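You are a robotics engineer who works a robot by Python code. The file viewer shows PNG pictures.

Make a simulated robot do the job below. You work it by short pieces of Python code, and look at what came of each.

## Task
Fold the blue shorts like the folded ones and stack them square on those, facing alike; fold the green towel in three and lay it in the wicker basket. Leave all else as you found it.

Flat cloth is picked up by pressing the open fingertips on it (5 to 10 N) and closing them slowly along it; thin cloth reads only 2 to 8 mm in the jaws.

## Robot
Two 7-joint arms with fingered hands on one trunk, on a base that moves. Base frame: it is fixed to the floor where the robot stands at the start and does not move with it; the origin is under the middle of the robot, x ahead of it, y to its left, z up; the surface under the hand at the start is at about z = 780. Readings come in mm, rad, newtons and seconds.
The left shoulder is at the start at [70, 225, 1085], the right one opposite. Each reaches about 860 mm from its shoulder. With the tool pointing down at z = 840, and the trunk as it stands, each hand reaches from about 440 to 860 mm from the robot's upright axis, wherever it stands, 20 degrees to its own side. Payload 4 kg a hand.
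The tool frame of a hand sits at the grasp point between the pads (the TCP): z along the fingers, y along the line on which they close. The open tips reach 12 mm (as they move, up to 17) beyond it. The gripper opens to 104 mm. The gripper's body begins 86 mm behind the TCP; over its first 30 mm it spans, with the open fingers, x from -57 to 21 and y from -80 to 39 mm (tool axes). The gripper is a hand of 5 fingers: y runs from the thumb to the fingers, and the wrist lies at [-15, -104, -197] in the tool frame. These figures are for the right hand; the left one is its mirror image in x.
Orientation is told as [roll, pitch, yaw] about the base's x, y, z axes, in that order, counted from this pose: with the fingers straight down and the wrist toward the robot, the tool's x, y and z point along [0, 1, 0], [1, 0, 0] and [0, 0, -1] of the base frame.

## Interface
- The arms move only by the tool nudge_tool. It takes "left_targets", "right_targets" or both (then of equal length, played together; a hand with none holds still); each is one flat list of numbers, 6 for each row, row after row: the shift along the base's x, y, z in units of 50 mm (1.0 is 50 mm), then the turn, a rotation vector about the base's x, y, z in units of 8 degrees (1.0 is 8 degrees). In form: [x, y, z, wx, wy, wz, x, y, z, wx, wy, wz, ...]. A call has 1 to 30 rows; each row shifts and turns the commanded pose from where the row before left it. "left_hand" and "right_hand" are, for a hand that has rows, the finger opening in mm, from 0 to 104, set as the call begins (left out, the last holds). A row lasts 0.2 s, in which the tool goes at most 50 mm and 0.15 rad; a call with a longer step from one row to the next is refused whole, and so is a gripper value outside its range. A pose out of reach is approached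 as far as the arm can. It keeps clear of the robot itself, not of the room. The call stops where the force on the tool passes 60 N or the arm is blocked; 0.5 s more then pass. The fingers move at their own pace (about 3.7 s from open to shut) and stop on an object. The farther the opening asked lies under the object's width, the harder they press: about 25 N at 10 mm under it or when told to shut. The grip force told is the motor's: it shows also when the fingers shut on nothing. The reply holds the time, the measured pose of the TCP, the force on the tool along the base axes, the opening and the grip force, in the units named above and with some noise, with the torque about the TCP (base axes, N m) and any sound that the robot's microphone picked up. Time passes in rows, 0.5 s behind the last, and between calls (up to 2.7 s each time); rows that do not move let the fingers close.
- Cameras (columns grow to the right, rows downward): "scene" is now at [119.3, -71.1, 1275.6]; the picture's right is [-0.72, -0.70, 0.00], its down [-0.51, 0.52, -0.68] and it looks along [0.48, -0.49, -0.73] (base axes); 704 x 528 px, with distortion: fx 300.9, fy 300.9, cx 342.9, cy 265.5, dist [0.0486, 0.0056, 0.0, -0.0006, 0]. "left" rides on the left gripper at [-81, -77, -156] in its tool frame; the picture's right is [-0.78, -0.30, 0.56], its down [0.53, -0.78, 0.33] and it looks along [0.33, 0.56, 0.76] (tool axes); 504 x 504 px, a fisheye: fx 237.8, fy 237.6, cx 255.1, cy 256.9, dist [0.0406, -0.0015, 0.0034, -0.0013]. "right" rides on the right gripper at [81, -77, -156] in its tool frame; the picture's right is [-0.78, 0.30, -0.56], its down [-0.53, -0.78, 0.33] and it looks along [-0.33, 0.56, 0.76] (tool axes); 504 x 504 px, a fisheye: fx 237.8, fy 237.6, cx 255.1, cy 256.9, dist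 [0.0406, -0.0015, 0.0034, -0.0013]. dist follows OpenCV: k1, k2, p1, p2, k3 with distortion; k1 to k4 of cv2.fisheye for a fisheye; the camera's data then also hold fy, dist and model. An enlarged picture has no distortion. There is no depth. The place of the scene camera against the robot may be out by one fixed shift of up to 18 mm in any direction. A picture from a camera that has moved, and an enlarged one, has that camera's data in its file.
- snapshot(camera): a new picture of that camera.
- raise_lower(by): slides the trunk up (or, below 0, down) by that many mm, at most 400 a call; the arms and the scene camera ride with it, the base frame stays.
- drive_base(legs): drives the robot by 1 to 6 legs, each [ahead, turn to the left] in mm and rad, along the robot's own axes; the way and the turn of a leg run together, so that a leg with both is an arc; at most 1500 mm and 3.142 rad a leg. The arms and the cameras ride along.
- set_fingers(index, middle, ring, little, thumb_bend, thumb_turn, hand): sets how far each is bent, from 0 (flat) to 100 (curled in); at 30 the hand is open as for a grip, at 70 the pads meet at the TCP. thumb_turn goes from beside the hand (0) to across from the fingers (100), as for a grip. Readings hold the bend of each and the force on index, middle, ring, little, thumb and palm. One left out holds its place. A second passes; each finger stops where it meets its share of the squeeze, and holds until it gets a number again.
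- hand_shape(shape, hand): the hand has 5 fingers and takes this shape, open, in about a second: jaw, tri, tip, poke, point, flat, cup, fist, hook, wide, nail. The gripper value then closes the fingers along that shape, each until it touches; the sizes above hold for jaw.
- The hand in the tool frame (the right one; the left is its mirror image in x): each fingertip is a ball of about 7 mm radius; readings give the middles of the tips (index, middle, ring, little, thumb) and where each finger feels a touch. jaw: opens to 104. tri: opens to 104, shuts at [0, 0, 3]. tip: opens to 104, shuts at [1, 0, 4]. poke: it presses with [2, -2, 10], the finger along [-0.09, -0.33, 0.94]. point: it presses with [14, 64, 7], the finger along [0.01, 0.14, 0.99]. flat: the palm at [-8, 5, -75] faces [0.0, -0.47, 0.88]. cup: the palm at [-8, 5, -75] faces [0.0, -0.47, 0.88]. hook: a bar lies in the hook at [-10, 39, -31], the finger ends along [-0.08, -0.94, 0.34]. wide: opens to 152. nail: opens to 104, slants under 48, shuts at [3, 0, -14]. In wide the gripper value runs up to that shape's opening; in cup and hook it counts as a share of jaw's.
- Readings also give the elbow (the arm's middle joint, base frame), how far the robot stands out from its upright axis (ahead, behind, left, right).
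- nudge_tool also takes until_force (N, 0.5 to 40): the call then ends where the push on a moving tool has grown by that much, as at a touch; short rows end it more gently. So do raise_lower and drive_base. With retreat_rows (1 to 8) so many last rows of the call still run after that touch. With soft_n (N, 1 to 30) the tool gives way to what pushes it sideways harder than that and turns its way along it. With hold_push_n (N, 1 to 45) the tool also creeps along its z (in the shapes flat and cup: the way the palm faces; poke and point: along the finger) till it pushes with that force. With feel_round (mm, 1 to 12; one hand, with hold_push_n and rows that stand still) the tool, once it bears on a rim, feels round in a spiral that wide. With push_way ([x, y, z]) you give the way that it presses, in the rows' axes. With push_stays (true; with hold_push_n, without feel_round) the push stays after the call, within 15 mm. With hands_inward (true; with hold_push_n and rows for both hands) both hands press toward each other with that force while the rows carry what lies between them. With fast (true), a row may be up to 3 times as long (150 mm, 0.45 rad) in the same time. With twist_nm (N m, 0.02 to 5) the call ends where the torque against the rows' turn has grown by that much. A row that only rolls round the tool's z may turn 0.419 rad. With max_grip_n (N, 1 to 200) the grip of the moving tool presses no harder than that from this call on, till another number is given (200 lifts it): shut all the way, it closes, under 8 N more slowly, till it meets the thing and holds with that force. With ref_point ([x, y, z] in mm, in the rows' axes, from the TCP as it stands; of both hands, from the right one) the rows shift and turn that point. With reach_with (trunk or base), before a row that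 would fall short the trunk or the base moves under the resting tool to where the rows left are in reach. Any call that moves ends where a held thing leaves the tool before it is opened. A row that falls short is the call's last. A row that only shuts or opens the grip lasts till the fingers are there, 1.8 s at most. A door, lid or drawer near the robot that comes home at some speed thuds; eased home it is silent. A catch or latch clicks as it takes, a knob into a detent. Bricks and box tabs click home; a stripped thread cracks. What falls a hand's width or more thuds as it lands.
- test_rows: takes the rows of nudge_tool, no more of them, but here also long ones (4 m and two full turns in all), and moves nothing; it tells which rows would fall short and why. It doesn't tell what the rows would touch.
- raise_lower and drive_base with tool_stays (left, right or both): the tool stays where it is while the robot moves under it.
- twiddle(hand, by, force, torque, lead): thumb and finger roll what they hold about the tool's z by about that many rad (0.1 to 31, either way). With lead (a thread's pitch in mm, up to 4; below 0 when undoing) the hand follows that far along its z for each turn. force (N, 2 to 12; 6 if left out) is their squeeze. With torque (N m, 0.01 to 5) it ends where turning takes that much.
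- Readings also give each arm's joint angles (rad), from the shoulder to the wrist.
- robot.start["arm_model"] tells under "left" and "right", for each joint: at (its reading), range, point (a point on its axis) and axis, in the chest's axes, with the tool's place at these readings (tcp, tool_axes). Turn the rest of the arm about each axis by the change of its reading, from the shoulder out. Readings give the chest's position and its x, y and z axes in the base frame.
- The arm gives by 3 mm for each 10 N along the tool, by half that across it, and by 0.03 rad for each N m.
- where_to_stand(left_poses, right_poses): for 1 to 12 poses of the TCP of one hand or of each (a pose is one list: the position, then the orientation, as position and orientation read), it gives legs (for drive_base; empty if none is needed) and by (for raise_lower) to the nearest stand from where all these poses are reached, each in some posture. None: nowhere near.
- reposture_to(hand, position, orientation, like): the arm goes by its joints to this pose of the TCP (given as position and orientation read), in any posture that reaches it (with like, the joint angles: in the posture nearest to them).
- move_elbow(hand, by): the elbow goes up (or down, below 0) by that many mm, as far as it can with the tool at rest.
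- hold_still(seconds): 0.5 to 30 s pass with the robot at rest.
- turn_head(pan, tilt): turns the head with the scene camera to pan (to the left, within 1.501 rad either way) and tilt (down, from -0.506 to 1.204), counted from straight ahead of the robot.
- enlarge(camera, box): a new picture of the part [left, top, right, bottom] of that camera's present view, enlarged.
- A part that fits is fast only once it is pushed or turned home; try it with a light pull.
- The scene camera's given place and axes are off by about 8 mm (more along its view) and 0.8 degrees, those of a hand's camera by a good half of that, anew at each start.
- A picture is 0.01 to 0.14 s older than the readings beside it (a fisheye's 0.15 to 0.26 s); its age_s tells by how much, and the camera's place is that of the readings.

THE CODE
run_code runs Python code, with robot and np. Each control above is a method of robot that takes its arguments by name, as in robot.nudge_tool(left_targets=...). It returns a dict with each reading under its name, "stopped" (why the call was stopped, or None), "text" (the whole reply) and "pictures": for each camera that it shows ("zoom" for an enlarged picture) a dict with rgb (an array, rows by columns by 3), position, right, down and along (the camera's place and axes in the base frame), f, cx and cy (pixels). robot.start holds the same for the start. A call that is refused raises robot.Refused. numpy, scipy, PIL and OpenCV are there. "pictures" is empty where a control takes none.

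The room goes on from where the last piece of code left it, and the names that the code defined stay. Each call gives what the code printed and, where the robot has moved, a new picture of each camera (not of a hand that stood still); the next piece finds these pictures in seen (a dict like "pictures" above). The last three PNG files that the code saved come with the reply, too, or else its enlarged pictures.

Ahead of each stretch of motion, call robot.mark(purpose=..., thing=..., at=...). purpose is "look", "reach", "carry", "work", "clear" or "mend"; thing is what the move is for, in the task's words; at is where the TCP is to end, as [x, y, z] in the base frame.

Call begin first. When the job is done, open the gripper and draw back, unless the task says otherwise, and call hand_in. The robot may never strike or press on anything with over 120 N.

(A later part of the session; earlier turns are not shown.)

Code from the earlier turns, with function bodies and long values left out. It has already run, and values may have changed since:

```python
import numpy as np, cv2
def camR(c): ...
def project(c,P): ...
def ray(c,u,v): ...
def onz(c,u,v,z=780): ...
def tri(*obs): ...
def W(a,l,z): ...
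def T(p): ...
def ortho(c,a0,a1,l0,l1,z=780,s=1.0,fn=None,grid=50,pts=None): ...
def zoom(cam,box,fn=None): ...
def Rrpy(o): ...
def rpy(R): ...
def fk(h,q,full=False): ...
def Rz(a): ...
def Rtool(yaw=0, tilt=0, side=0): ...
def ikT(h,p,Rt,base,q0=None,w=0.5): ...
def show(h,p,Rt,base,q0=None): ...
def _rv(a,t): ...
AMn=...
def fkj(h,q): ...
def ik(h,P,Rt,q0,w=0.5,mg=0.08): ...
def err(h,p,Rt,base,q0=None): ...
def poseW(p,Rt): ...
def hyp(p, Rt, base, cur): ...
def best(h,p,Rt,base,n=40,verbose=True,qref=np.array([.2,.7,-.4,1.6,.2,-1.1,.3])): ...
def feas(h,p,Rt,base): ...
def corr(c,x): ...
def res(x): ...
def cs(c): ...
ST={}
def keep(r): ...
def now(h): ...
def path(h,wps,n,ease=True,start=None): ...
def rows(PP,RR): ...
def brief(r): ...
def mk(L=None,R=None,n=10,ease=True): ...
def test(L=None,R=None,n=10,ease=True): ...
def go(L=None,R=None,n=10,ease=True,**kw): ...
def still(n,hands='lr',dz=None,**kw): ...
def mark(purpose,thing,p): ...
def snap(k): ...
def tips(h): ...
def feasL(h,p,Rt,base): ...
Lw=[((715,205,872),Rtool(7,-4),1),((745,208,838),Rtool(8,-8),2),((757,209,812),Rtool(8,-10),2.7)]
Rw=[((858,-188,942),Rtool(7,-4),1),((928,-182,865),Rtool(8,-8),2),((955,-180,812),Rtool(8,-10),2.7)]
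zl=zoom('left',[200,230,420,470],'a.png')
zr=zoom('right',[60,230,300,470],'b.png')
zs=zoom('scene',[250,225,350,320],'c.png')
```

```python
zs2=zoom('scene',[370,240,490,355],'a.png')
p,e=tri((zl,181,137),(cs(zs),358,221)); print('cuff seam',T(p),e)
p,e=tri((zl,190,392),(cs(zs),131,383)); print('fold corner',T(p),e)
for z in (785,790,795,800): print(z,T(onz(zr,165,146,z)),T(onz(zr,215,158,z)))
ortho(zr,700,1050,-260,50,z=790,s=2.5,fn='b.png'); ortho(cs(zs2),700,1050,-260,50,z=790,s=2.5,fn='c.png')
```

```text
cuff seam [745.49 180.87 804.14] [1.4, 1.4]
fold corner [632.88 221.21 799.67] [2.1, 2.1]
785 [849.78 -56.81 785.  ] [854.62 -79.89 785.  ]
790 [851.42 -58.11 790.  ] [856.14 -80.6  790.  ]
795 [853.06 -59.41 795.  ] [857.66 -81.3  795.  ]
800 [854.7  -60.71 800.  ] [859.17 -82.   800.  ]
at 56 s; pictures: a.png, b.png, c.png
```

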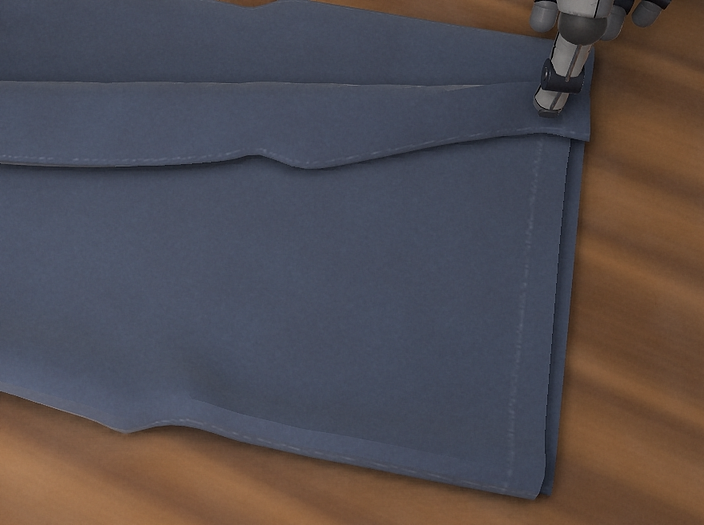

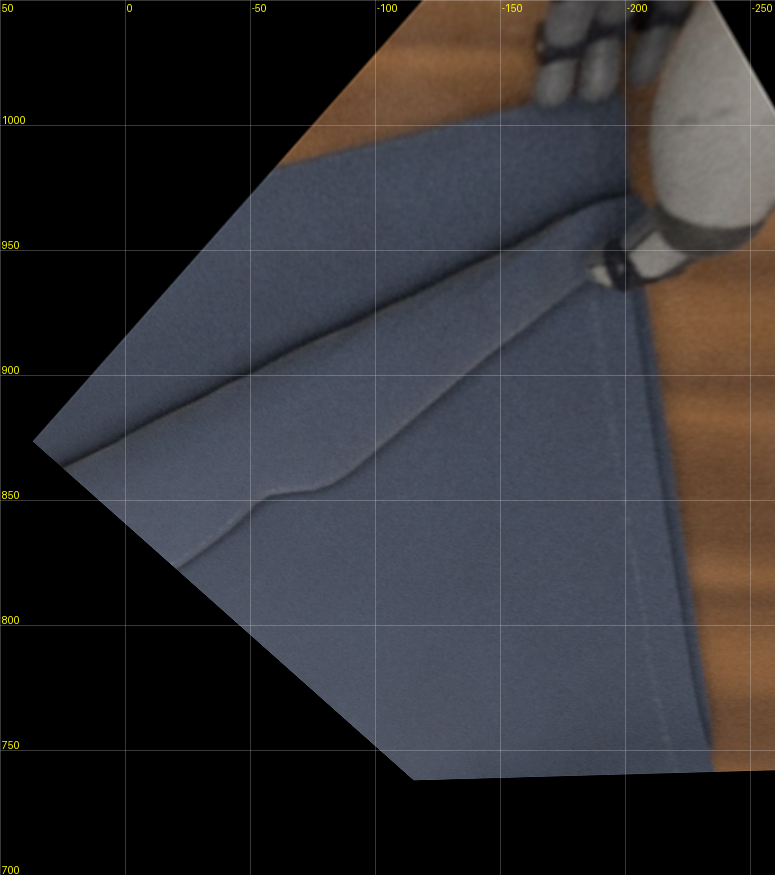

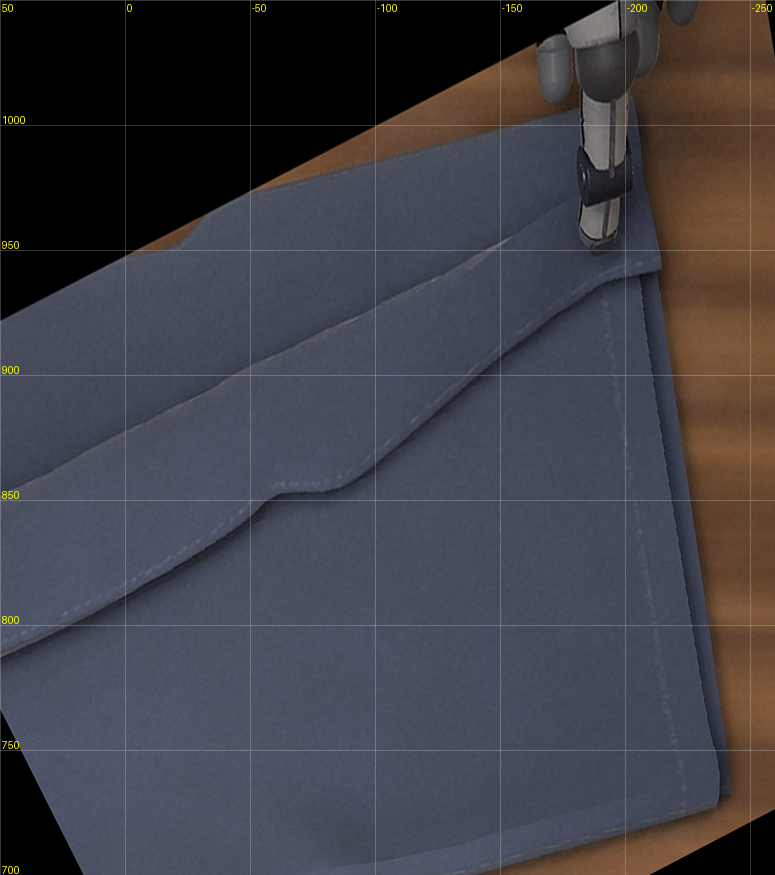

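```python
def viatip(h,p,Rt,i=4):
    return tuple(np.array(p,float)-Rt@np.array(ST['r'][h+'_fingertips'][i]))
Ra=Rtool(22,13)
dv=np.array([np.cos(np.radians(22)),np.sin(np.radians(22)),0])
l0=np.array([746,104,794.5]); r0=np.array([880,-142,794.5])
mark('mend','blue shorts',viatip('right',r0+dv*145,Ra))
Lw=[((775,190,835),Rtool(12,0),1),(viatip('left',l0+[-6,0,20],Ra),Ra,2.6),(viatip('left',l0,Ra),Ra,3.4)]
Rw=[((965,-172,835),Rtool(12,0),1),(viatip('right',r0+[-6,0,20],Ra),Ra,2.6),(viatip('right',r0,Ra),Ra,3.4)]
r=go(Lw,Rw,n=9)
print(tips('left')[4],tips('right')[4])
r=go([(viatip('left',l0+dv*55,Ra),Ra)],[(viatip('right',r0+dv*55,Ra),Ra)],n=6,ease=False)
print(tips('left')[4],tips('right')[4])
zoom('scene',[220,170,560,425],'a.png')
```

```text
t 58.1 stopped None chest [ 253. -194. 1201.]
 left p [777.9 116.5 805.8] o [  0. -13.  22.] F [ 0.3 -0.5  0.6] w 55.9 g 0.1 ff [0.0, 0.0, 0.0, 0.0, 0.0, 0.1] elbow [346. 168. 912.]
 right p [ 912.8 -127.2  806.3] o [  0. -13.  22.] F [-1.3 -1.2  0.7] w 57.0 g 0.1 ff [0.0, 0.0, 0.1, 0.0, 0.0, 0.0] elbow [ 662. -476. 1034.]
left joints allow a turn about the tool's z of: [3.665, -1.222] right joints allow a turn about the tool's z of: [2.269, -0.698]
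[746.01 103.91 794.39] [ 880.49 -141.17  795.07]
t 60.0 stopped None chest [ 253. -194. 1201.]
 left p [828.9 137.5 806. ] o [  0. -13.  22.] F [1.5 1.1 2.1] w 56.1 g 0.1 ff [0.0, 0.0, 0.0, 0.0, 0.1, 0.0] elbow [389. 168. 930.]
 right p [ 963.7 -107.5  805.9] o [  0. -13.  22.] F [-1.8 -0.1  0.2] w 57.0 g 0.1 ff [0.0, 0.1, 0.0, 0.0, 0.0, 0.1] elbow [ 676. -436. 1039.]
left joints allow a turn about the tool's z of: [2.269, -1.571] right joints allow a turn about the tool's z of: [1.571, -0.524]
[796.94 125.   794.65] [ 931.92 -120.19  794.85]
at 61 s; pictures: scene, right, left, a.png
```

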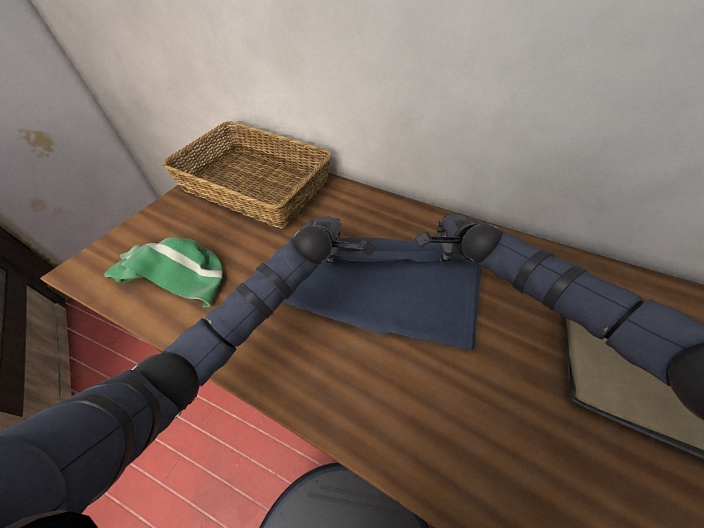

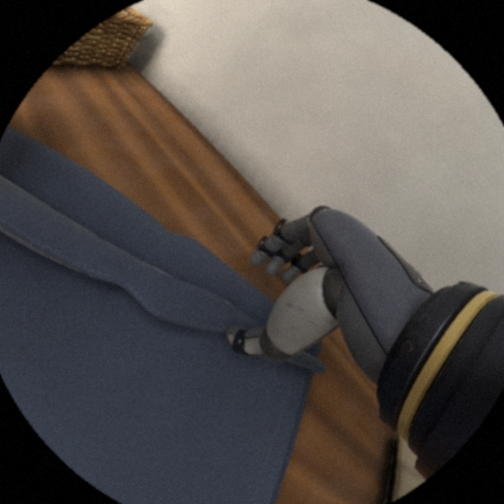

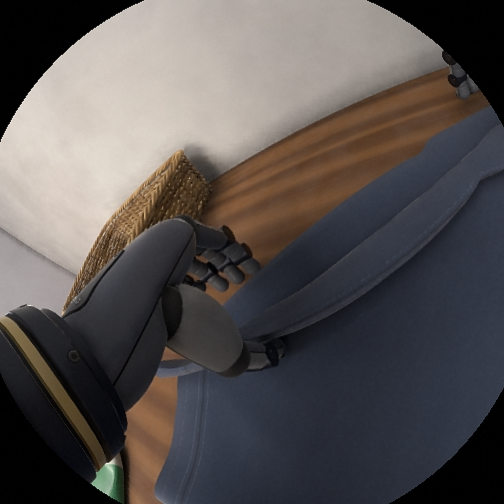

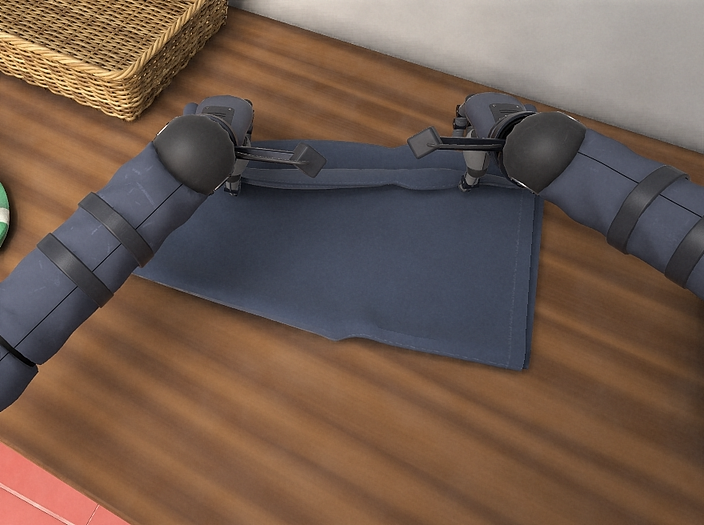

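```python
r=go([(viatip('left',l0+dv*148+[0,0,-1.5],Ra),Ra)],[(viatip('right',r0+dv*140+[0,0,-1.5],Ra),Ra)],n=9,ease=False)
zoom('scene',[220,170,560,425],'a.png')
ortho(cs(snap('scene')),520,1100,-330,330,z=788,s=1.4,fn='c.png')
```

```text
t 64.2 stopped None chest [ 253. -194. 1202.]
 left p [914.7 171.7 804.6] o [ -0. -13.  22.] F [ 2.4 -0.7  2.7] w 58.9 g 0.0 ff [0.0, 0.0, 0.1, 0.1, 0.0, 0.1] elbow [464. 151. 977.]
 right p [1041.3  -77.3  805. ] o [  0. -13.  22.] F [-2.6 -0.6  2.8] w 56.8 g 0.1 ff [0.0, 0.0, 0.1, 0.1, 0.1, 0.1] elbow [ 689. -344. 1061.]
left joints allow a turn about the tool's z of: [1.222, -1.047] right joints allow a turn about the tool's z of: [0.698, -0.175]
at 64 s; pictures: scene, right, left, a.png, c.png
```

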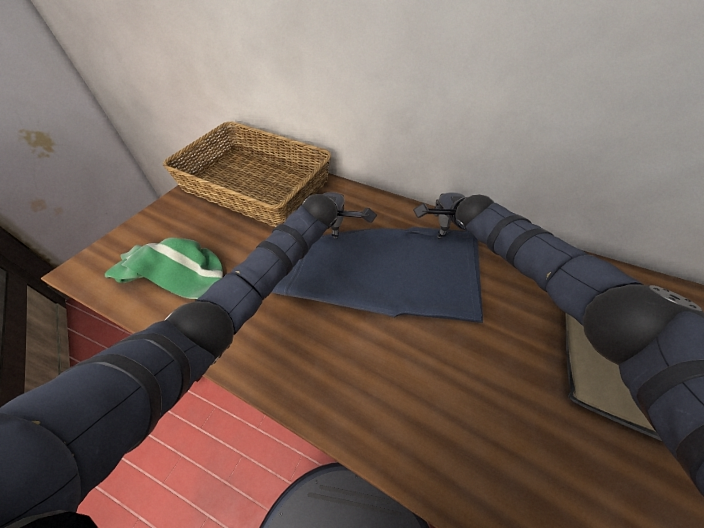

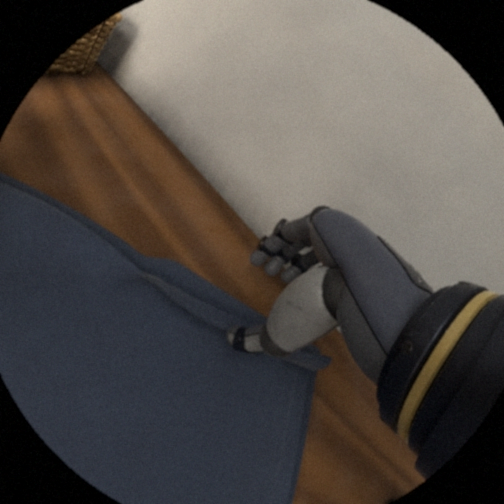

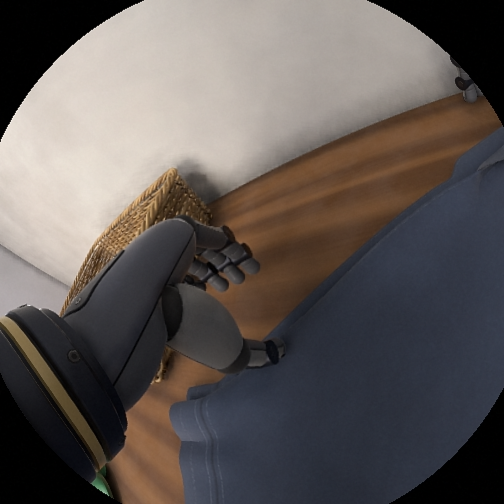

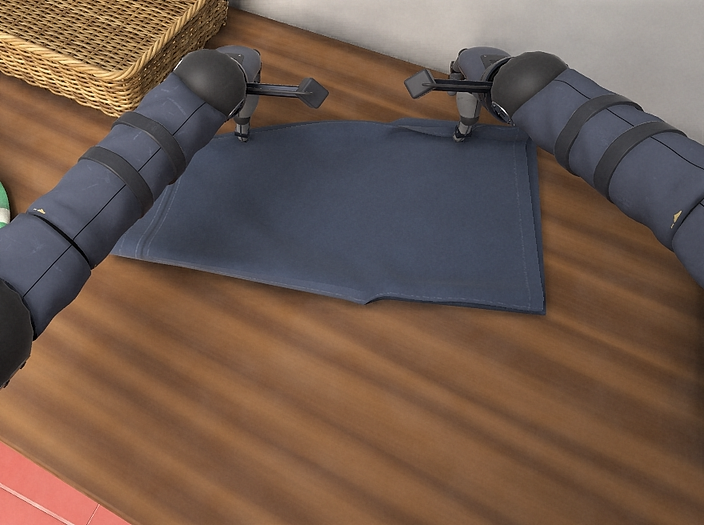

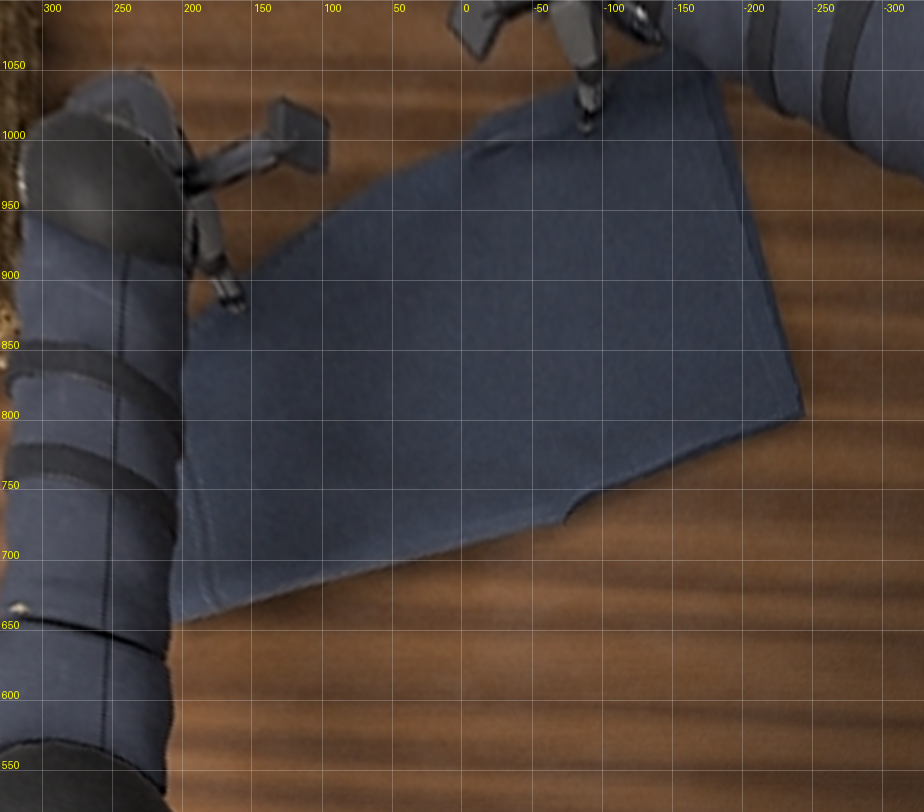

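```python
zr=zoom('right',[130,230,350,450],'a.png'); zl=zoom('left',[130,300,330,500],'b.png'); zs=zoom('scene',[390,200,500,282],'c.png')
print(tips('right'))
```

```text
[[1071.44  -59.2   809.24]
 [1078.21  -74.37  808.61]
 [1082.78  -90.22  813.  ]
 [1088.37 -103.95  825.39]
 [1010.2   -90.24  794.45]]
at 64 s; pictures: a.png, b.png, c.png
```

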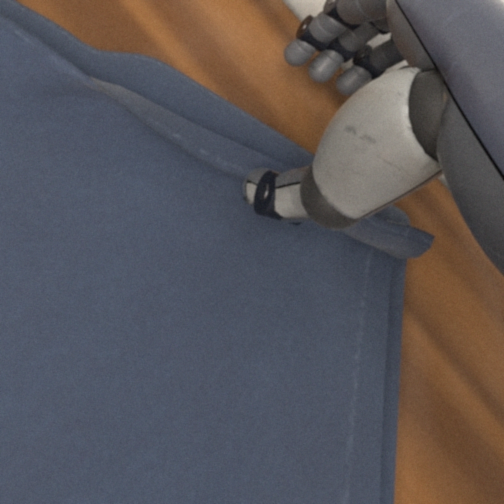

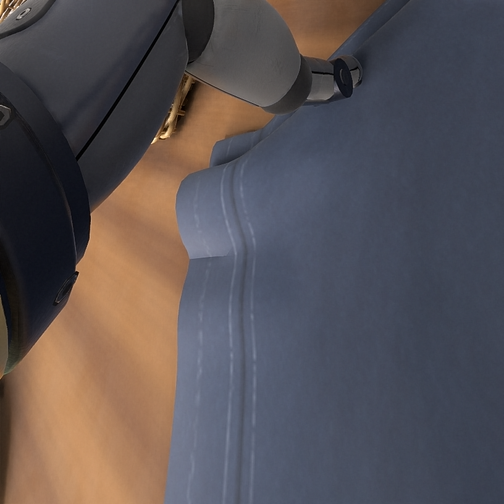

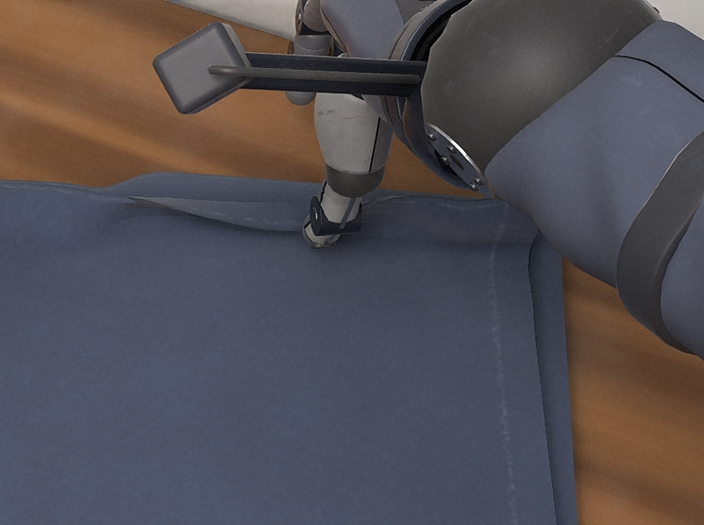

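```python
for zc in (1085,1140,1200):
  for hd in (19,27,35):
    b=(253,-194,hd,zc)
    print(zc,hd,'R',[(y,s,int(feasL('right',(948,18,797),Rtool(y,0,s),b))) for y in (106,95) for s in (0,-10,-18)],'L',[(y,s,int(feasL('left',(765,-35,797),Rtool(y,0,s),b))) for y in (106,95,85) for s in (0,-10)])
print(ST['r']['left_joint angles'],ST['r']['right_joint angles'])
```

```text
1085 19 R [(106, 0, 0), (106, -10, 0), (106, -18, 1), (95, 0, 0), (95, -10, 1), (95, -18, 1)] L [(106, 0, 1), (106, -10, 1), (95, 0, 1), (95, -10, 1), (85, 0, 1), (85, -10, 1)]
1085 27 R [(106, 0, 0), (106, -10, 1), (106, -18, 1), (95, 0, 1), (95, -10, 1), (95, -18, 1)] L [(106, 0, 0), (106, -10, 1), (95, 0, 1), (95, -10, 1), (85, 0, 1), (85, -10, 1)]
1085 35 R [(106, 0, 1), (106, -10, 1), (106, -18, 1), (95, 0, 1), (95, -10, 1), (95, -18, 1)] L [(106, 0, 0), (106, -10, 0), (95, 0, 0), (95, -10, 0), (85, 0, 0), (85, -10, 0)]
1140 19 R [(106, 0, 0), (106, -10, 0), (106, -18, 1), (95, 0, 0), (95, -10, 1), (95, -18, 1)] L [(106, 0, 1), (106, -10, 1), (95, 0, 1), (95, -10, 1), (85, 0, 1), (85, -10, 1)]
1140 27 R [(106, 0, 0), (106, -10, 1), (106, -18, 1), (95, 0, 1), (95, -10, 1), (95, -18, 1)] L [(106, 0, 0), (106, -10, 1), (95, 0, 1), (95, -10, 1), (85, 0, 1), (85, -10, 1)]
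1140 35 R [(106, 0, 1), (106, -10, 1), (106, -18, 1), (95, 0, 1), (95, -10, 1), (95, -18, 1)] L [(106, 0, 0), (106, -10, 0), (95, 0, 0), (95, -10, 0), (85, 0, 0), (85, -10, 0)]
1200 19 R [(106, 0, 0), (106, -10, 0), (106, -18, 0), (95, 0, 0), (95, -10, 0), (95, -18, 1)] L [(106, 0, 1), (106, -10, 1), (95, 0, 1), (95, -10, 1), (85, 0, 1), (85, -10, 1)]
1200 27 R [(106, 0, 0), (106, -10, 0), (106, -18, 1), (95, 0, 0), (95, -10, 1), (95, -18, 1)] L [(106, 0, 0), (106, -10, 0), (95, 0, 0), (95, -10, 1), (85, 0, 1), (85, -10, 1)]
1200 35 R [(106, 0, 0), (106, -10, 1), (106, -18, 1), (95, 0, 1), (95, -10, 1), (95, -18, 1)] L [(106, 0, 0), (106, -10, 0), (95, 0, 0), (95, -10, 0), (85, 0, 0), (85, -10, 0)]
[0.77, 0.136, -0.616, 0.997, 0.03, -0.857, 0.646] [1.11, 0.232, -1.332, 0.693, 0.588, -0.555, 0.791]
at 64 s; pictures: none, as the robot has not moved
```

```python
ortho(snap('left'),620,1000,0,350,z=787,s=2.2,fn='a.png',pts=tips('left'))
ortho(snap('right'),780,1140,-260,100,z=787,s=2.2,fn='b.png',pts=tips('right'))
for uv,z in (((190,258),789),((230,256),789),((211,160),783),((215,143),783),((177,205),805)): print(uv,T(onz(zl,*uv,z)))
```

```text
(190, 258) [785.14 247.33 789.  ]
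(230, 256) [792.91 217.37 789.  ]
(211, 160) [827.36 259.13 783.  ]
(215, 143) [836.48 259.61 783.  ]
(177, 205) [806.88 249.13 805.  ]
at 64 s; pictures: a.png, b.png
```

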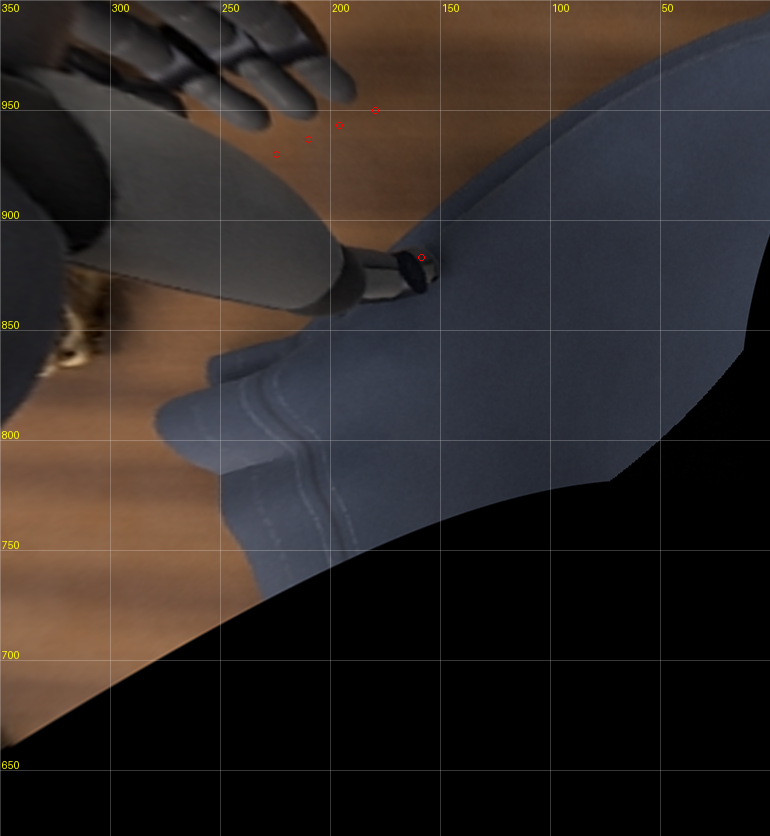

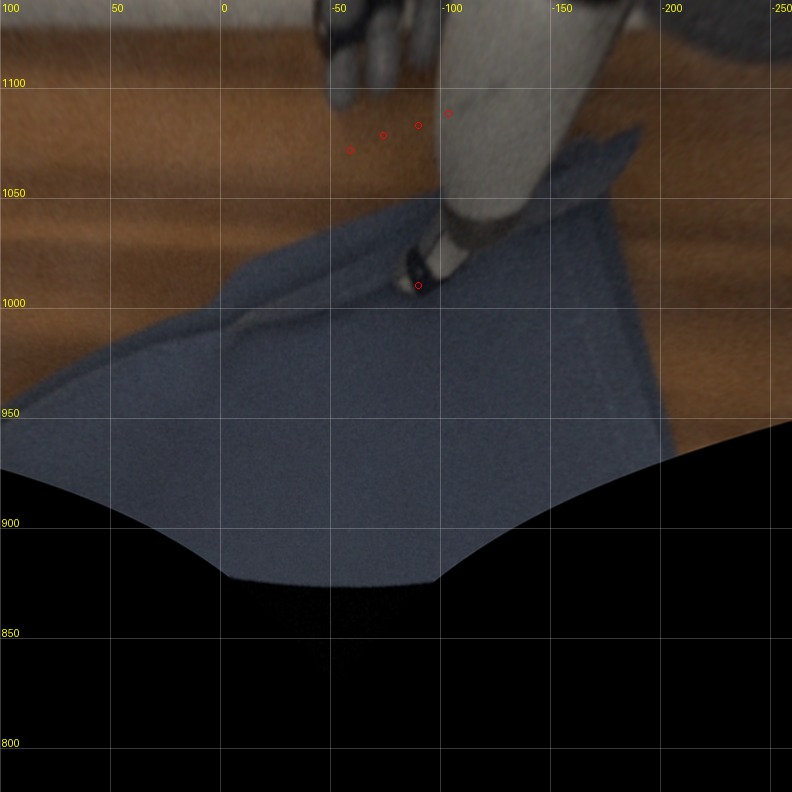

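```python
def viaf(h,p,Rt):
    f=np.array(ST['r'][h+'_fingertips']); return tuple(np.array(p,float)-Rt@(f[0]+f[1])/2)
Rb=Rtool(14,-10)
mark('mend','blue shorts',viaf('right',(1078,-152,797),Rb))
pl,_=now('left'); pr,_=now('right')
Lw=[(pl+[-6,-2,22],Rtool(20,8),1),(viaf('left',(790,205,835),Rb),Rb,3.5),(viaf('left',(772,208,800),Rb),Rb,4.6)]
Rw=[(pr+[-12,-4,22],Rtool(20,8),1),(viaf('right',(1008,-106,835),Rb),Rb,3.5),(viaf('right',(1000,-112,799),Rb),Rb,4.6)]
print(robot.test_rows(**mk(Lw,Rw,11))['text'].split('\n')[0])
r=go(Lw,Rw,n=11)
Lw=[(viaf('left',(800,214,798),Rb),Rb,1),(viaf('left',(848,224,796.5),Rb),Rb,2.7)]
Rw=[(viaf('right',(1030,-127,798.5),Rb),Rb,1),(viaf('right',(1080,-152,796.5),Rb),Rb,2.7)]
print(robot.test_rows(**mk(Lw,Rw,9))['text'].split('\n')[0])
r=go(Lw,Rw,n=9,ease=False)
zr=zoom('right',[100,200,350,450],'a.png'); zl=zoom('left',[150,200,400,450],'b.png')
ortho(cs(snap('scene')),560,1140,-330,330,z=788,s=1.4,fn='c.png')
```

```text
every row is in reach
t 67.7 stopped None chest [ 254. -194. 1202.]
 left p [740.1 196.6 809.8] o [ 0. 10. 14.] F [1.  1.4 1.2] w 55.9 g 0.1 ff [0.0, 0.0, 0.0, 0.0, 0.0, 0.0] elbow [367. 227. 956.]
 right p [ 966.8 -117.5  808. ] o [-0. 10. 14.] F [-1.6 -1.5  0.5] w 56.1 g 0.0 ff [0.0, 0.0, 0.0, 0.0, 0.0, 0.0] elbow [ 698. -374. 1075.]
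left joints allow a turn about the tool's z of: [1.745, -2.269] right joints allow a turn about the tool's z of: [0.873, -0.873]
right hand would fall short: row 8, 9 (row 8: the arm is stretched; short by 5.0 mm and 0.0 rad; the last pose is in reach with the trunk moved by -50.0 mm; with reach_with the robot looks for a place from which the rows are in reach)
t 70.1 stopped None chest [ 253. -194. 1202.]
 left p [816.3 212.6 806.7] o [ 0. 10. 14.] F [0.7 1.9 1.4] w 55.7 g 0.0 ff [0.0, 0.0, 0.0, 0.0, 0.0, 0.0] elbow [438. 205. 987.]
 right p [1036.1 -153.4  807. ] o [-0. 10. 14.] F [-1.9  0.4  1. ] w 56.1 g 0.1 ff [0.0, 0.1, 0.0, 0.0, 0.0, 0.1] elbow [ 689. -269. 1113.]
right hand out of reach, approached as far as the arm can: row 9 (row 9: joint 4 at its end (1 is at the shoulder); short by 11.0 mm and 0.0 rad) left joints allow a turn about the tool's z of: [1.047, -1.396] right joints allow a turn about the tool's z of: [0.175, 0.0]
at 70 s; pictures: scene, right, left, a.png, b.png, c.png
```

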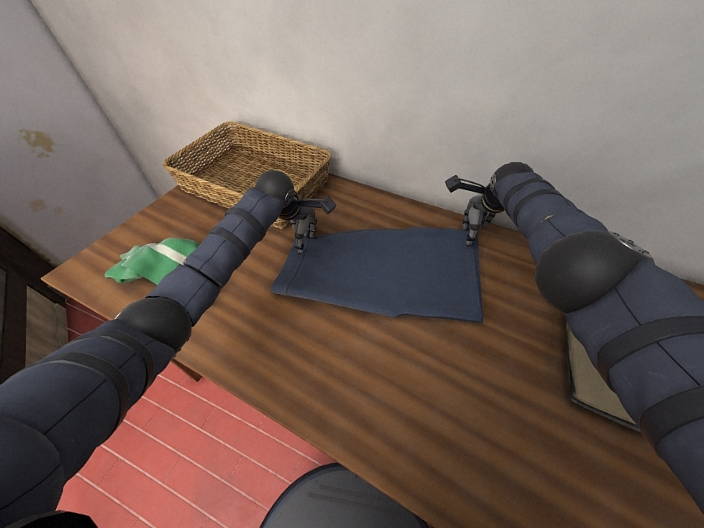

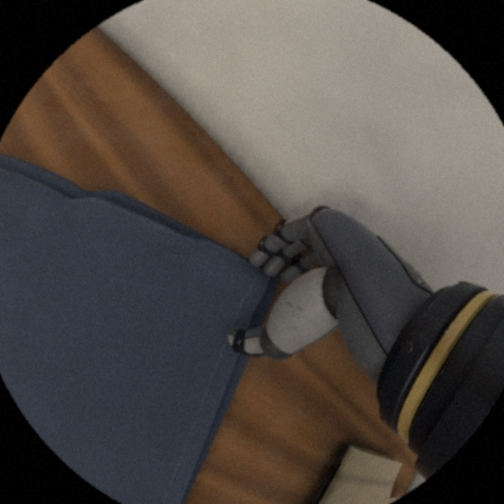

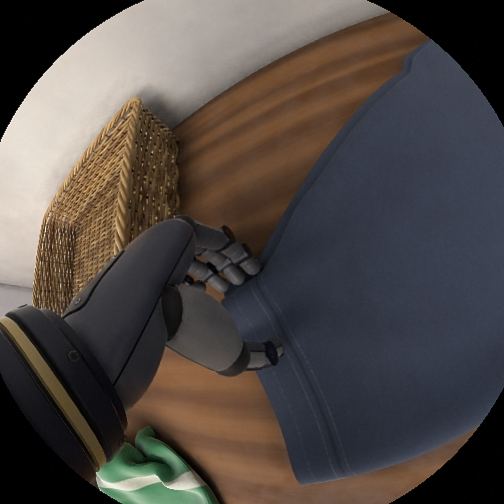

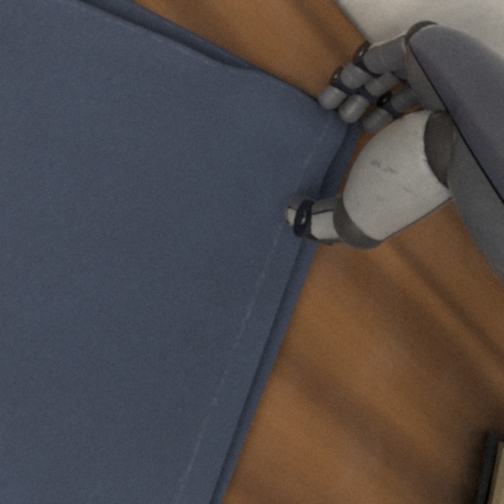

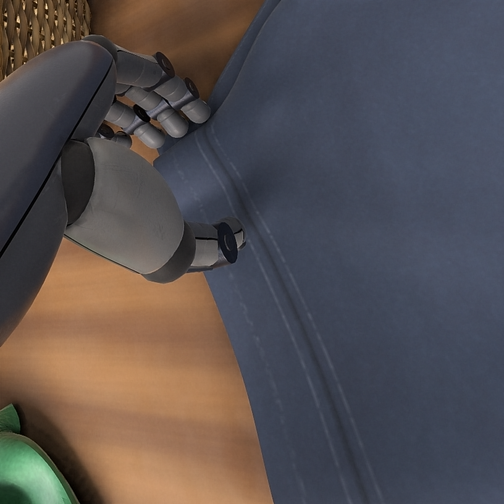

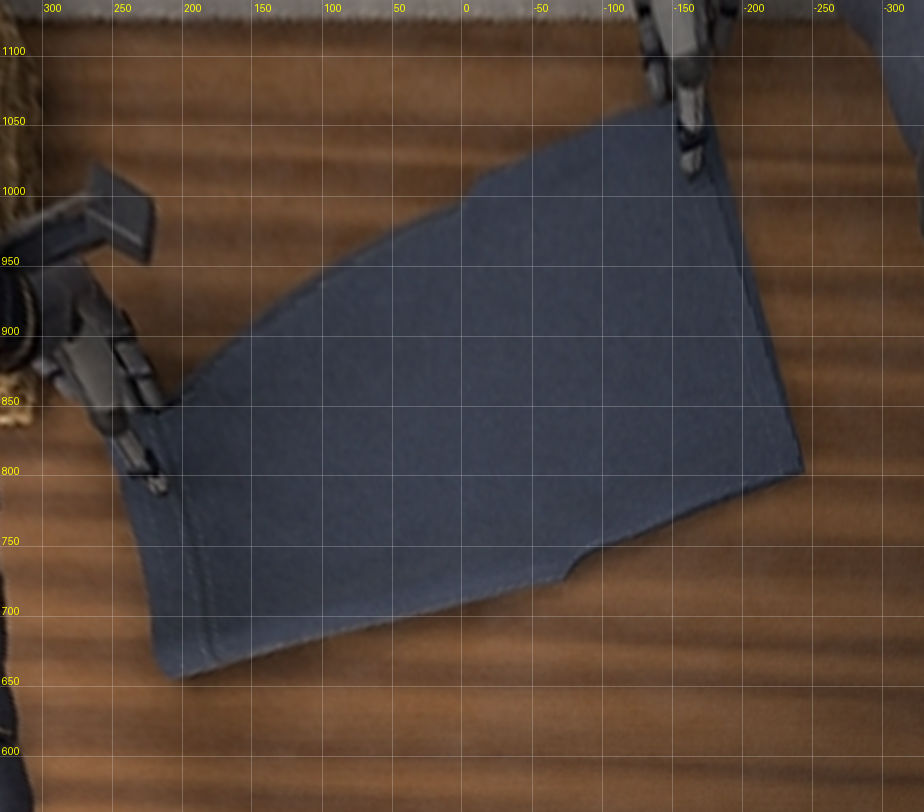

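```python
def margin(h,p,Rt,base,n=14):
    rs=np.random.RandomState(1); rg=AMn[h]['rg']; bestm=-1; bq=None; bel=None
    ref=np.array([1,0,-1,1.1,.4,-1.6,1.7]) if h=='left' else np.array([1,.5,0,.8,.9,-1.5,-1.2])
    for i in range(n):
        q,e,er,el=ikT(h,p,Rt,base,ref+rs.randn(7)*.35*(i>0))
        if e<1 and er<.01:
            m=np.minimum(q-rg[:,0],rg[:,1]-q); m[3]=min(m[3],q[3]-.3)
            if m.min()>bestm: bestm=m.min(); bq=q; bel=el
    return bestm,bq,bel
for hd in (10,19):
  for rot in (0,-10):
    for fa in (620,660):
        line=[]
        for fl in (-80,-30,20):
            n_=np.array([np.cos(np.radians(rot)),np.sin(np.radians(rot))]); f=np.array([fa,fl]); b=(253,-194,hd,1200)
            line.append((fl,round(margin('left',np.r_[f+28*n_,797],Rtool(90+rot),b)[0],2),round(margin('right',np.r_[f+253*n_,797],Rtool(90+rot),b)[0],2)))
        print(hd,rot,fa,[(a,float(b),float(c)) for a,b,c in line])
```

```text
10 0 620 [(-80, -1.0, 0.45), (-30, -1.0, 0.26), (20, 0.09, -1.0)]
10 0 660 [(-80, 0.09, -1.0), (-30, 0.12, -1.0), (20, 0.16, -1.0)]
10 -10 620 [(-80, 0.08, 0.59), (-30, 0.11, 0.47), (20, 0.14, 0.34)]
10 -10 660 [(-80, 0.15, 0.48), (-30, 0.16, 0.29), (20, 0.18, -1.0)]
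19 0 620 [(-80, 0.08, 0.68), (-30, 0.11, 0.55), (20, 0.15, 0.41)]
19 0 660 [(-80, 0.15, 0.48), (-30, 0.17, 0.27), (20, 0.19, -1.0)]
19 -10 620 [(-80, 0.16, 0.79), (-30, 0.15, 0.68), (20, 0.17, 0.57)]
19 -10 660 [(-80, 0.19, 0.73), (-30, 0.2, 0.62), (20, 0.16, 0.47)]
at 70 s; pictures: none, as the robot has not moved
```

```python
def nd(rot): a=np.radians(rot); return np.array([np.cos(a),np.sin(a),0]),np.array([np.sin(a),-np.cos(a),0])
n_,d_=nd(14.5); wc=np.array([650,213,0.])
pL=wc+70*d_+54*n_; pR=wc+430*d_+87*n_; Rc=Rtool(14.5,1.5)
mark('reach','blue shorts',pR+[0,0,798])
pl,_=now('left'); pr,_=now('right')
Lw=[(pl+[-12,-8,26],Rtool(14,-6),1),(pL+[0,0,835],Rc,3.5),(pL+[0,0,806],Rc,4.6)]
Rw=[(pr+[-25,-3,26],Rtool(14,-6),1),(pR+[0,0,835],Rc,3.5),(pR+[0,0,806],Rc,4.6)]
print(robot.test_rows(**mk(Lw,Rw,11))['text'].split('\n')[0], pL,pR)
r=go(Lw,Rw,n=11)
```

```text
every row is in reach [719.81 158.75   0.  ] [ 841.89 -181.52    0.  ]
t 72.8 stopped None chest [ 254. -194. 1201.]
 left p [719.1 158.9 805.3] o [-0. -1. 15.] F [ 2.6 -0.3  0.1] w 55.7 g 0.2 ff [0.0, 0.1, 0.0, 0.0, 0.0, 0.0] elbow [317. 220. 932.]
 right p [ 842.2 -181.7  806.2] o [ 0. -1. 15.] F [-0.9  1.   0.5] w 56.1 g 0.1 ff [0.0, 0.1, 0.0, 0.1, 0.0, 0.0] elbow [ 658. -518. 1057.]
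left joints allow a turn about the tool's z of: [3.491, -1.745] right joints allow a turn about the tool's z of: [2.269, -0.873]
at 73 s; pictures: scene, right, left
```

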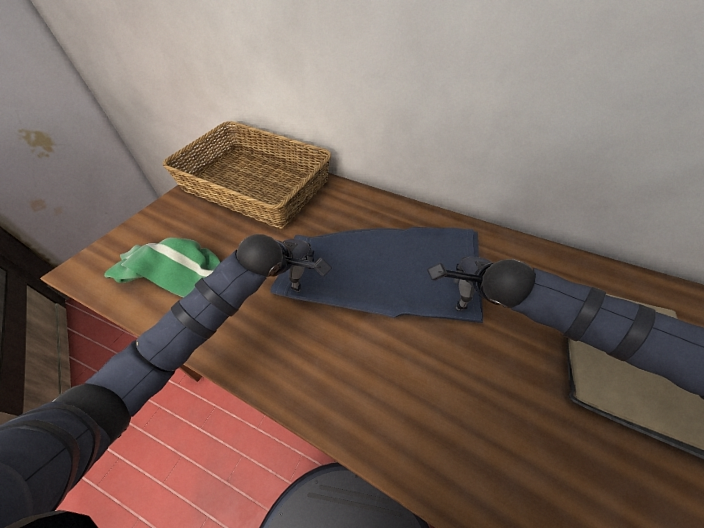

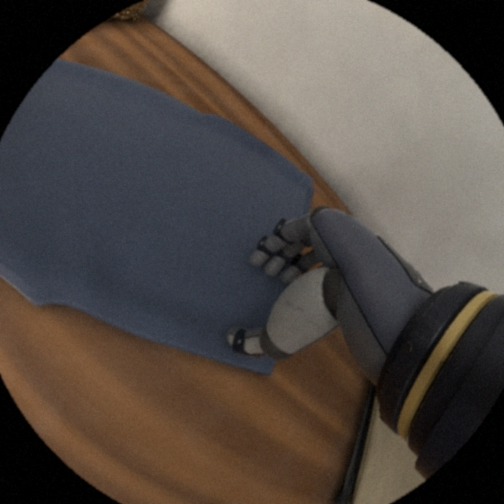

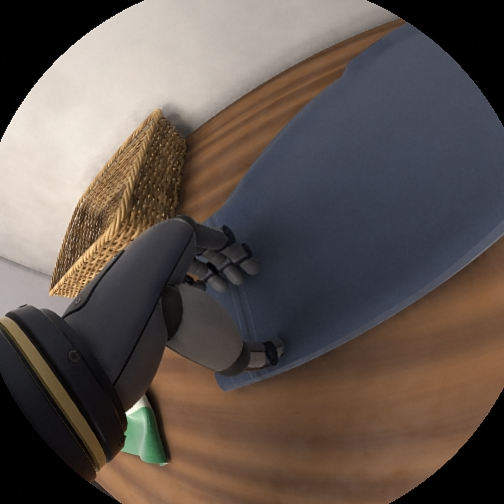

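```python
r=still(5,dz=[-3,-3],hold_push_n=5)
f0=np.array([717.5,-48,0]); f1=np.array([648,-60,0.]); dr=-18.5
def rig(p,s): 
    q=f0+(f1-f0)*s+Rz(np.radians(dr*s))@(np.array([p[0],p[1],0])-f0); q[2]=p[2]; return q
pl,Rl=now('left'); pr,Rr=now('right')
Lw=[(rig(pl,s),Rz(np.radians(dr*s))@Rl,s) for s in (.33,.66,1)]
Rw=[(rig(pr,s),Rz(np.radians(dr*s))@Rr,s) for s in (.33,.66,1)]
mark('work','blue shorts',Rw[-1][0])
t=robot.test_rows(**mk(Lw,Rw,12))['text'].split('\n')[0]; print(t)
if t.startswith('every'):
    r=go(Lw,Rw,n=12,hold_push_n=5)
ortho(cs(snap('scene')),520,1100,-350,310,z=787,s=1.4,fn='c.png')
```

```text
t 74.3 stopped None chest [ 252. -194. 1201.]
 left p [719.7 159.1 796.4] o [-0. -1. 15.] F [0.7 1.5 4.3] w 55.7 g 0.2 ff [0.0, 0.1, 0.1, 0.1, 0.0, 0.0] elbow [315. 218. 930.]
 right p [ 842.2 -181.5  795.9] o [ 0. -1. 15.] F [-1.5  1.4  5.2] w 57.0 g 0.1 ff [0.0, 0.0, 0.0, 0.0, 0.0, 0.1] elbow [ 656. -517. 1052.]
left joints allow a turn about the tool's z of: [3.491, -1.745] right joints allow a turn about the tool's z of: [2.269, -0.873]
every row is in reach
t 77.2 stopped None chest [ 253. -194. 1201.]
 left p [715.8 136.7 796.6] o [ 0. -1. -4.] F [1.9 0.9 6.2] w 56.8 g 0.0 ff [0.0, 0.0, 0.0, 0.0, 0.0, 0.1] elbow [312. 240. 944.]
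 right p [ 725.3 -224.7  795.7] o [ 0. -2. -4.] F [2.2 0.9 6. ] w 56.4 g 0.1 ff [0.0, 0.1, 0.1, 0.0, 0.0, 0.0] elbow [ 618. -542. 1019.]
left joints allow a turn about the tool's z of: [3.142, -1.92] right joints allow a turn about the tool's z of: [0.524, -1.396]
at 77 s; pictures: scene, right, left, c.png
```

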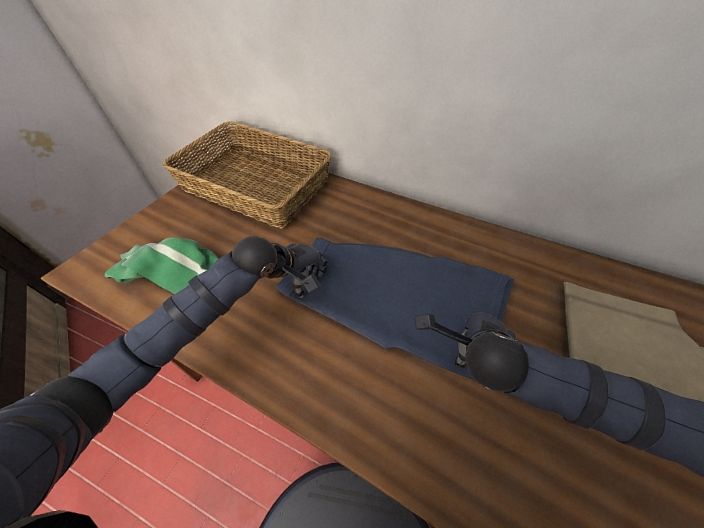

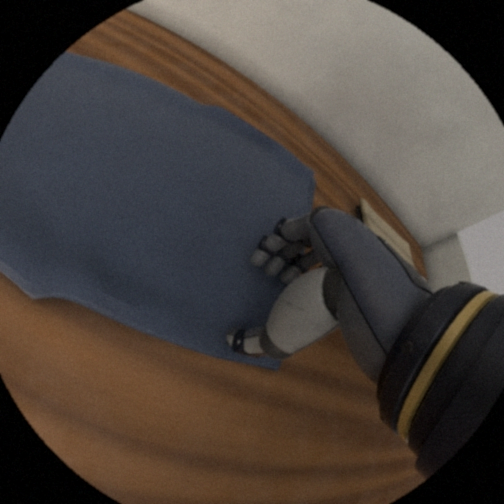

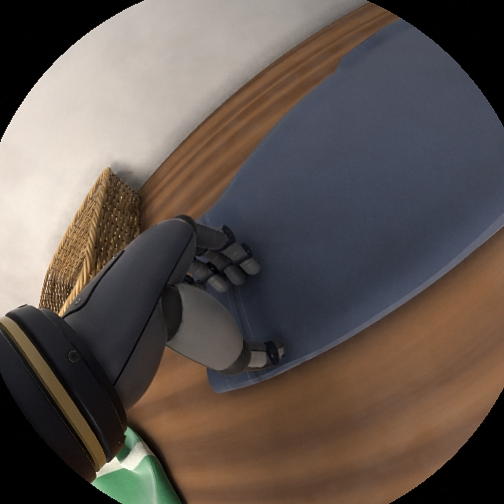

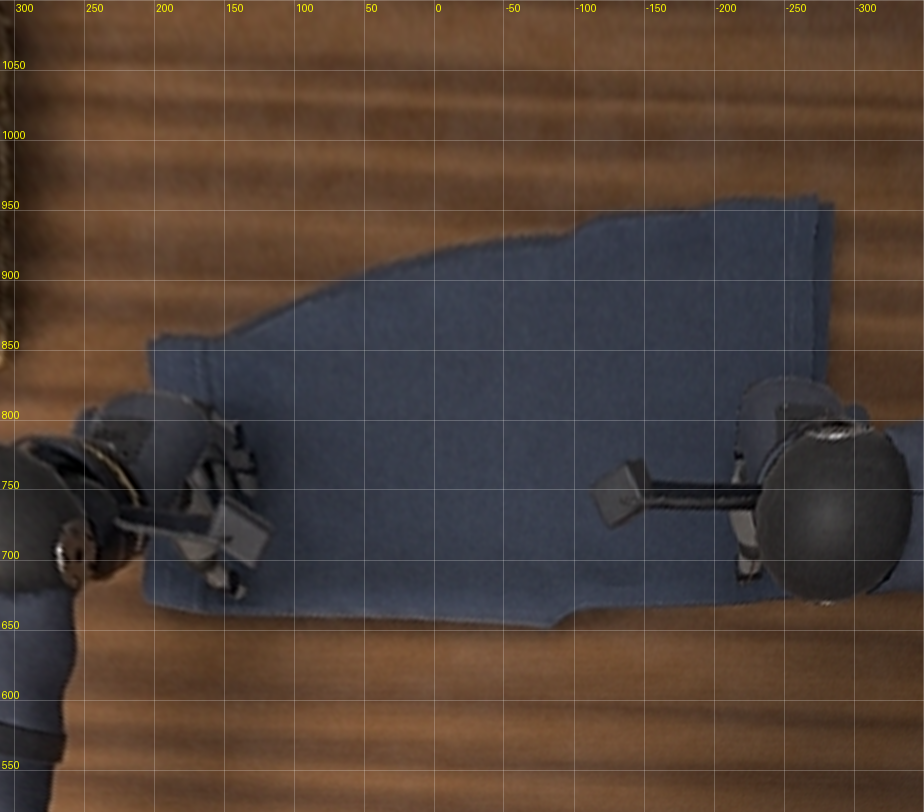

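```python
n_,d_=nd(-3); wc=np.array([665,205,0.]); ft=wc+273*d_
pL=ft+31*n_; pR=ft+246*n_; RL=Rtool(80,1.5,-3); RR=Rtool(87,1.5,0)
pl,_=now('left'); pr,_=now('right')
Lw=[(pl+[0,-5,30],Rtool(0,1.5),1),(np.array([690,10,845]),Rtool(48,1.5,-2),4),(pL+[0,0,835],RL,6),(pL+[0,0,812],RL,7)]
Rw=[(pr+[8,0,30],Rtool(0,1.5),1),(np.array([850,-150,845]),Rtool(52,1.5),4),(pR+[0,0,835],RR,6),(pR+[0,0,812],RR,7)]
print(pL,pR); test(Lw,Rw,20)
```

```text
[681.67 -69.25   0.  ] [896.38 -80.5    0.  ]
every row is in reach
left fingertips at the last pose, as now bent (base frame): [[422.0, -551.0, 806.0], [414.0, -537.0, 805.0], [406.0, -523.0, 807.0], [399.0, -507.0, 820.0], [358.0, -582.0, 805.0]]
right fingertips at the last pose, as now bent (base frame): [[543.0, -708.0, 806.0], [554.0, -721.0, 806.0], [564.0, -735.0, 811.0], [574.0, -746.0, 823.0], [491.0, -756.0, 806.0]]
at 77 s; pictures: scene
```

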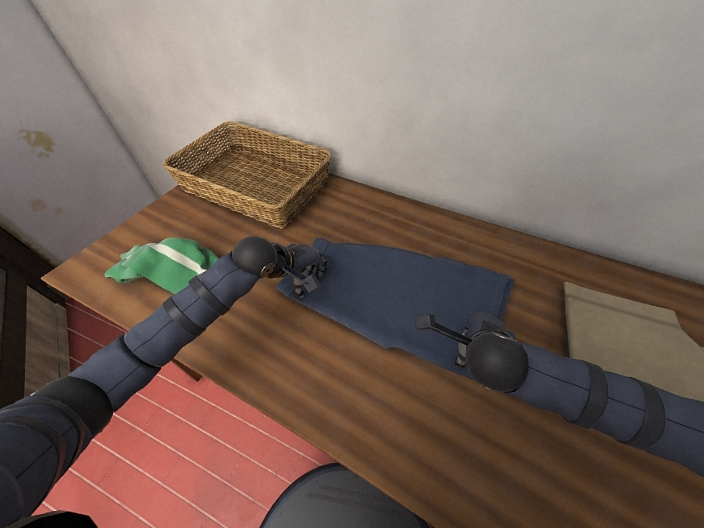

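```python
pL=ft+39*n_; pR=ft+249*n_
Lw=[(pl+[0,-5,30],Rtool(0,1.5),1),(np.array([692,10,845]),Rtool(48,1.5,-2),4),(pL+[0,0,835],RL,6),(pL+[0,0,812],RL,7)]
Rw=[(pr+[8,0,30],Rtool(0,1.5),1),(np.array([852,-150,845]),Rtool(52,1.5),4),(pR+[0,0,835],RR,6),(pR+[0,0,812],RR,7)]
mark('reach','blue shorts',pR+[0,0,797])
r=go(Lw,Rw,n=20,left_hand=80,right_hand=80)
ortho(cs(snap('scene')),560,1020,-350,260,z=787,s=1.5,fn='c.png',pts=np.vstack([tips('left'),tips('right')]))
ortho(snap('left'),560,1020,-350,260,z=787,s=1.5,fn='a.png',pts=np.vstack([tips('left'),tips('right')]))
print(r['left_joint angles'],r['right_joint angles'])
```

```text
t 82.9 stopped None chest [ 254. -194. 1201.]
 left p [688.6 -71.1 809.3] o [-3. -1. 80.] F [3.3 0.8 2.3] w 78.7 g 0.1 ff [0.0, 0.1, 0.1, 0.0, 0.0, 0.0] elbow [ 540.  112. 1065.]
 right p [898.  -83.  809.3] o [-0. -1. 87.] F [-0.7 -0.2  0.7] w 81.4 g 0.2 ff [0.1, 0.0, 0.1, 0.1, 0.0, 0.0] elbow [ 696. -411. 1073.]
left joints allow a turn about the tool's z of: [4.887, -0.349] right joints allow a turn about the tool's z of: [2.443, -0.524]
[1.154, -0.024, -1.745, 1.51, 0.805, -1.974, 2.644] [1.126, 0.44, -1.351, 0.983, 1.737, -0.874, -0.89]
at 83 s; pictures: scene, right, left, c.png, a.png
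```

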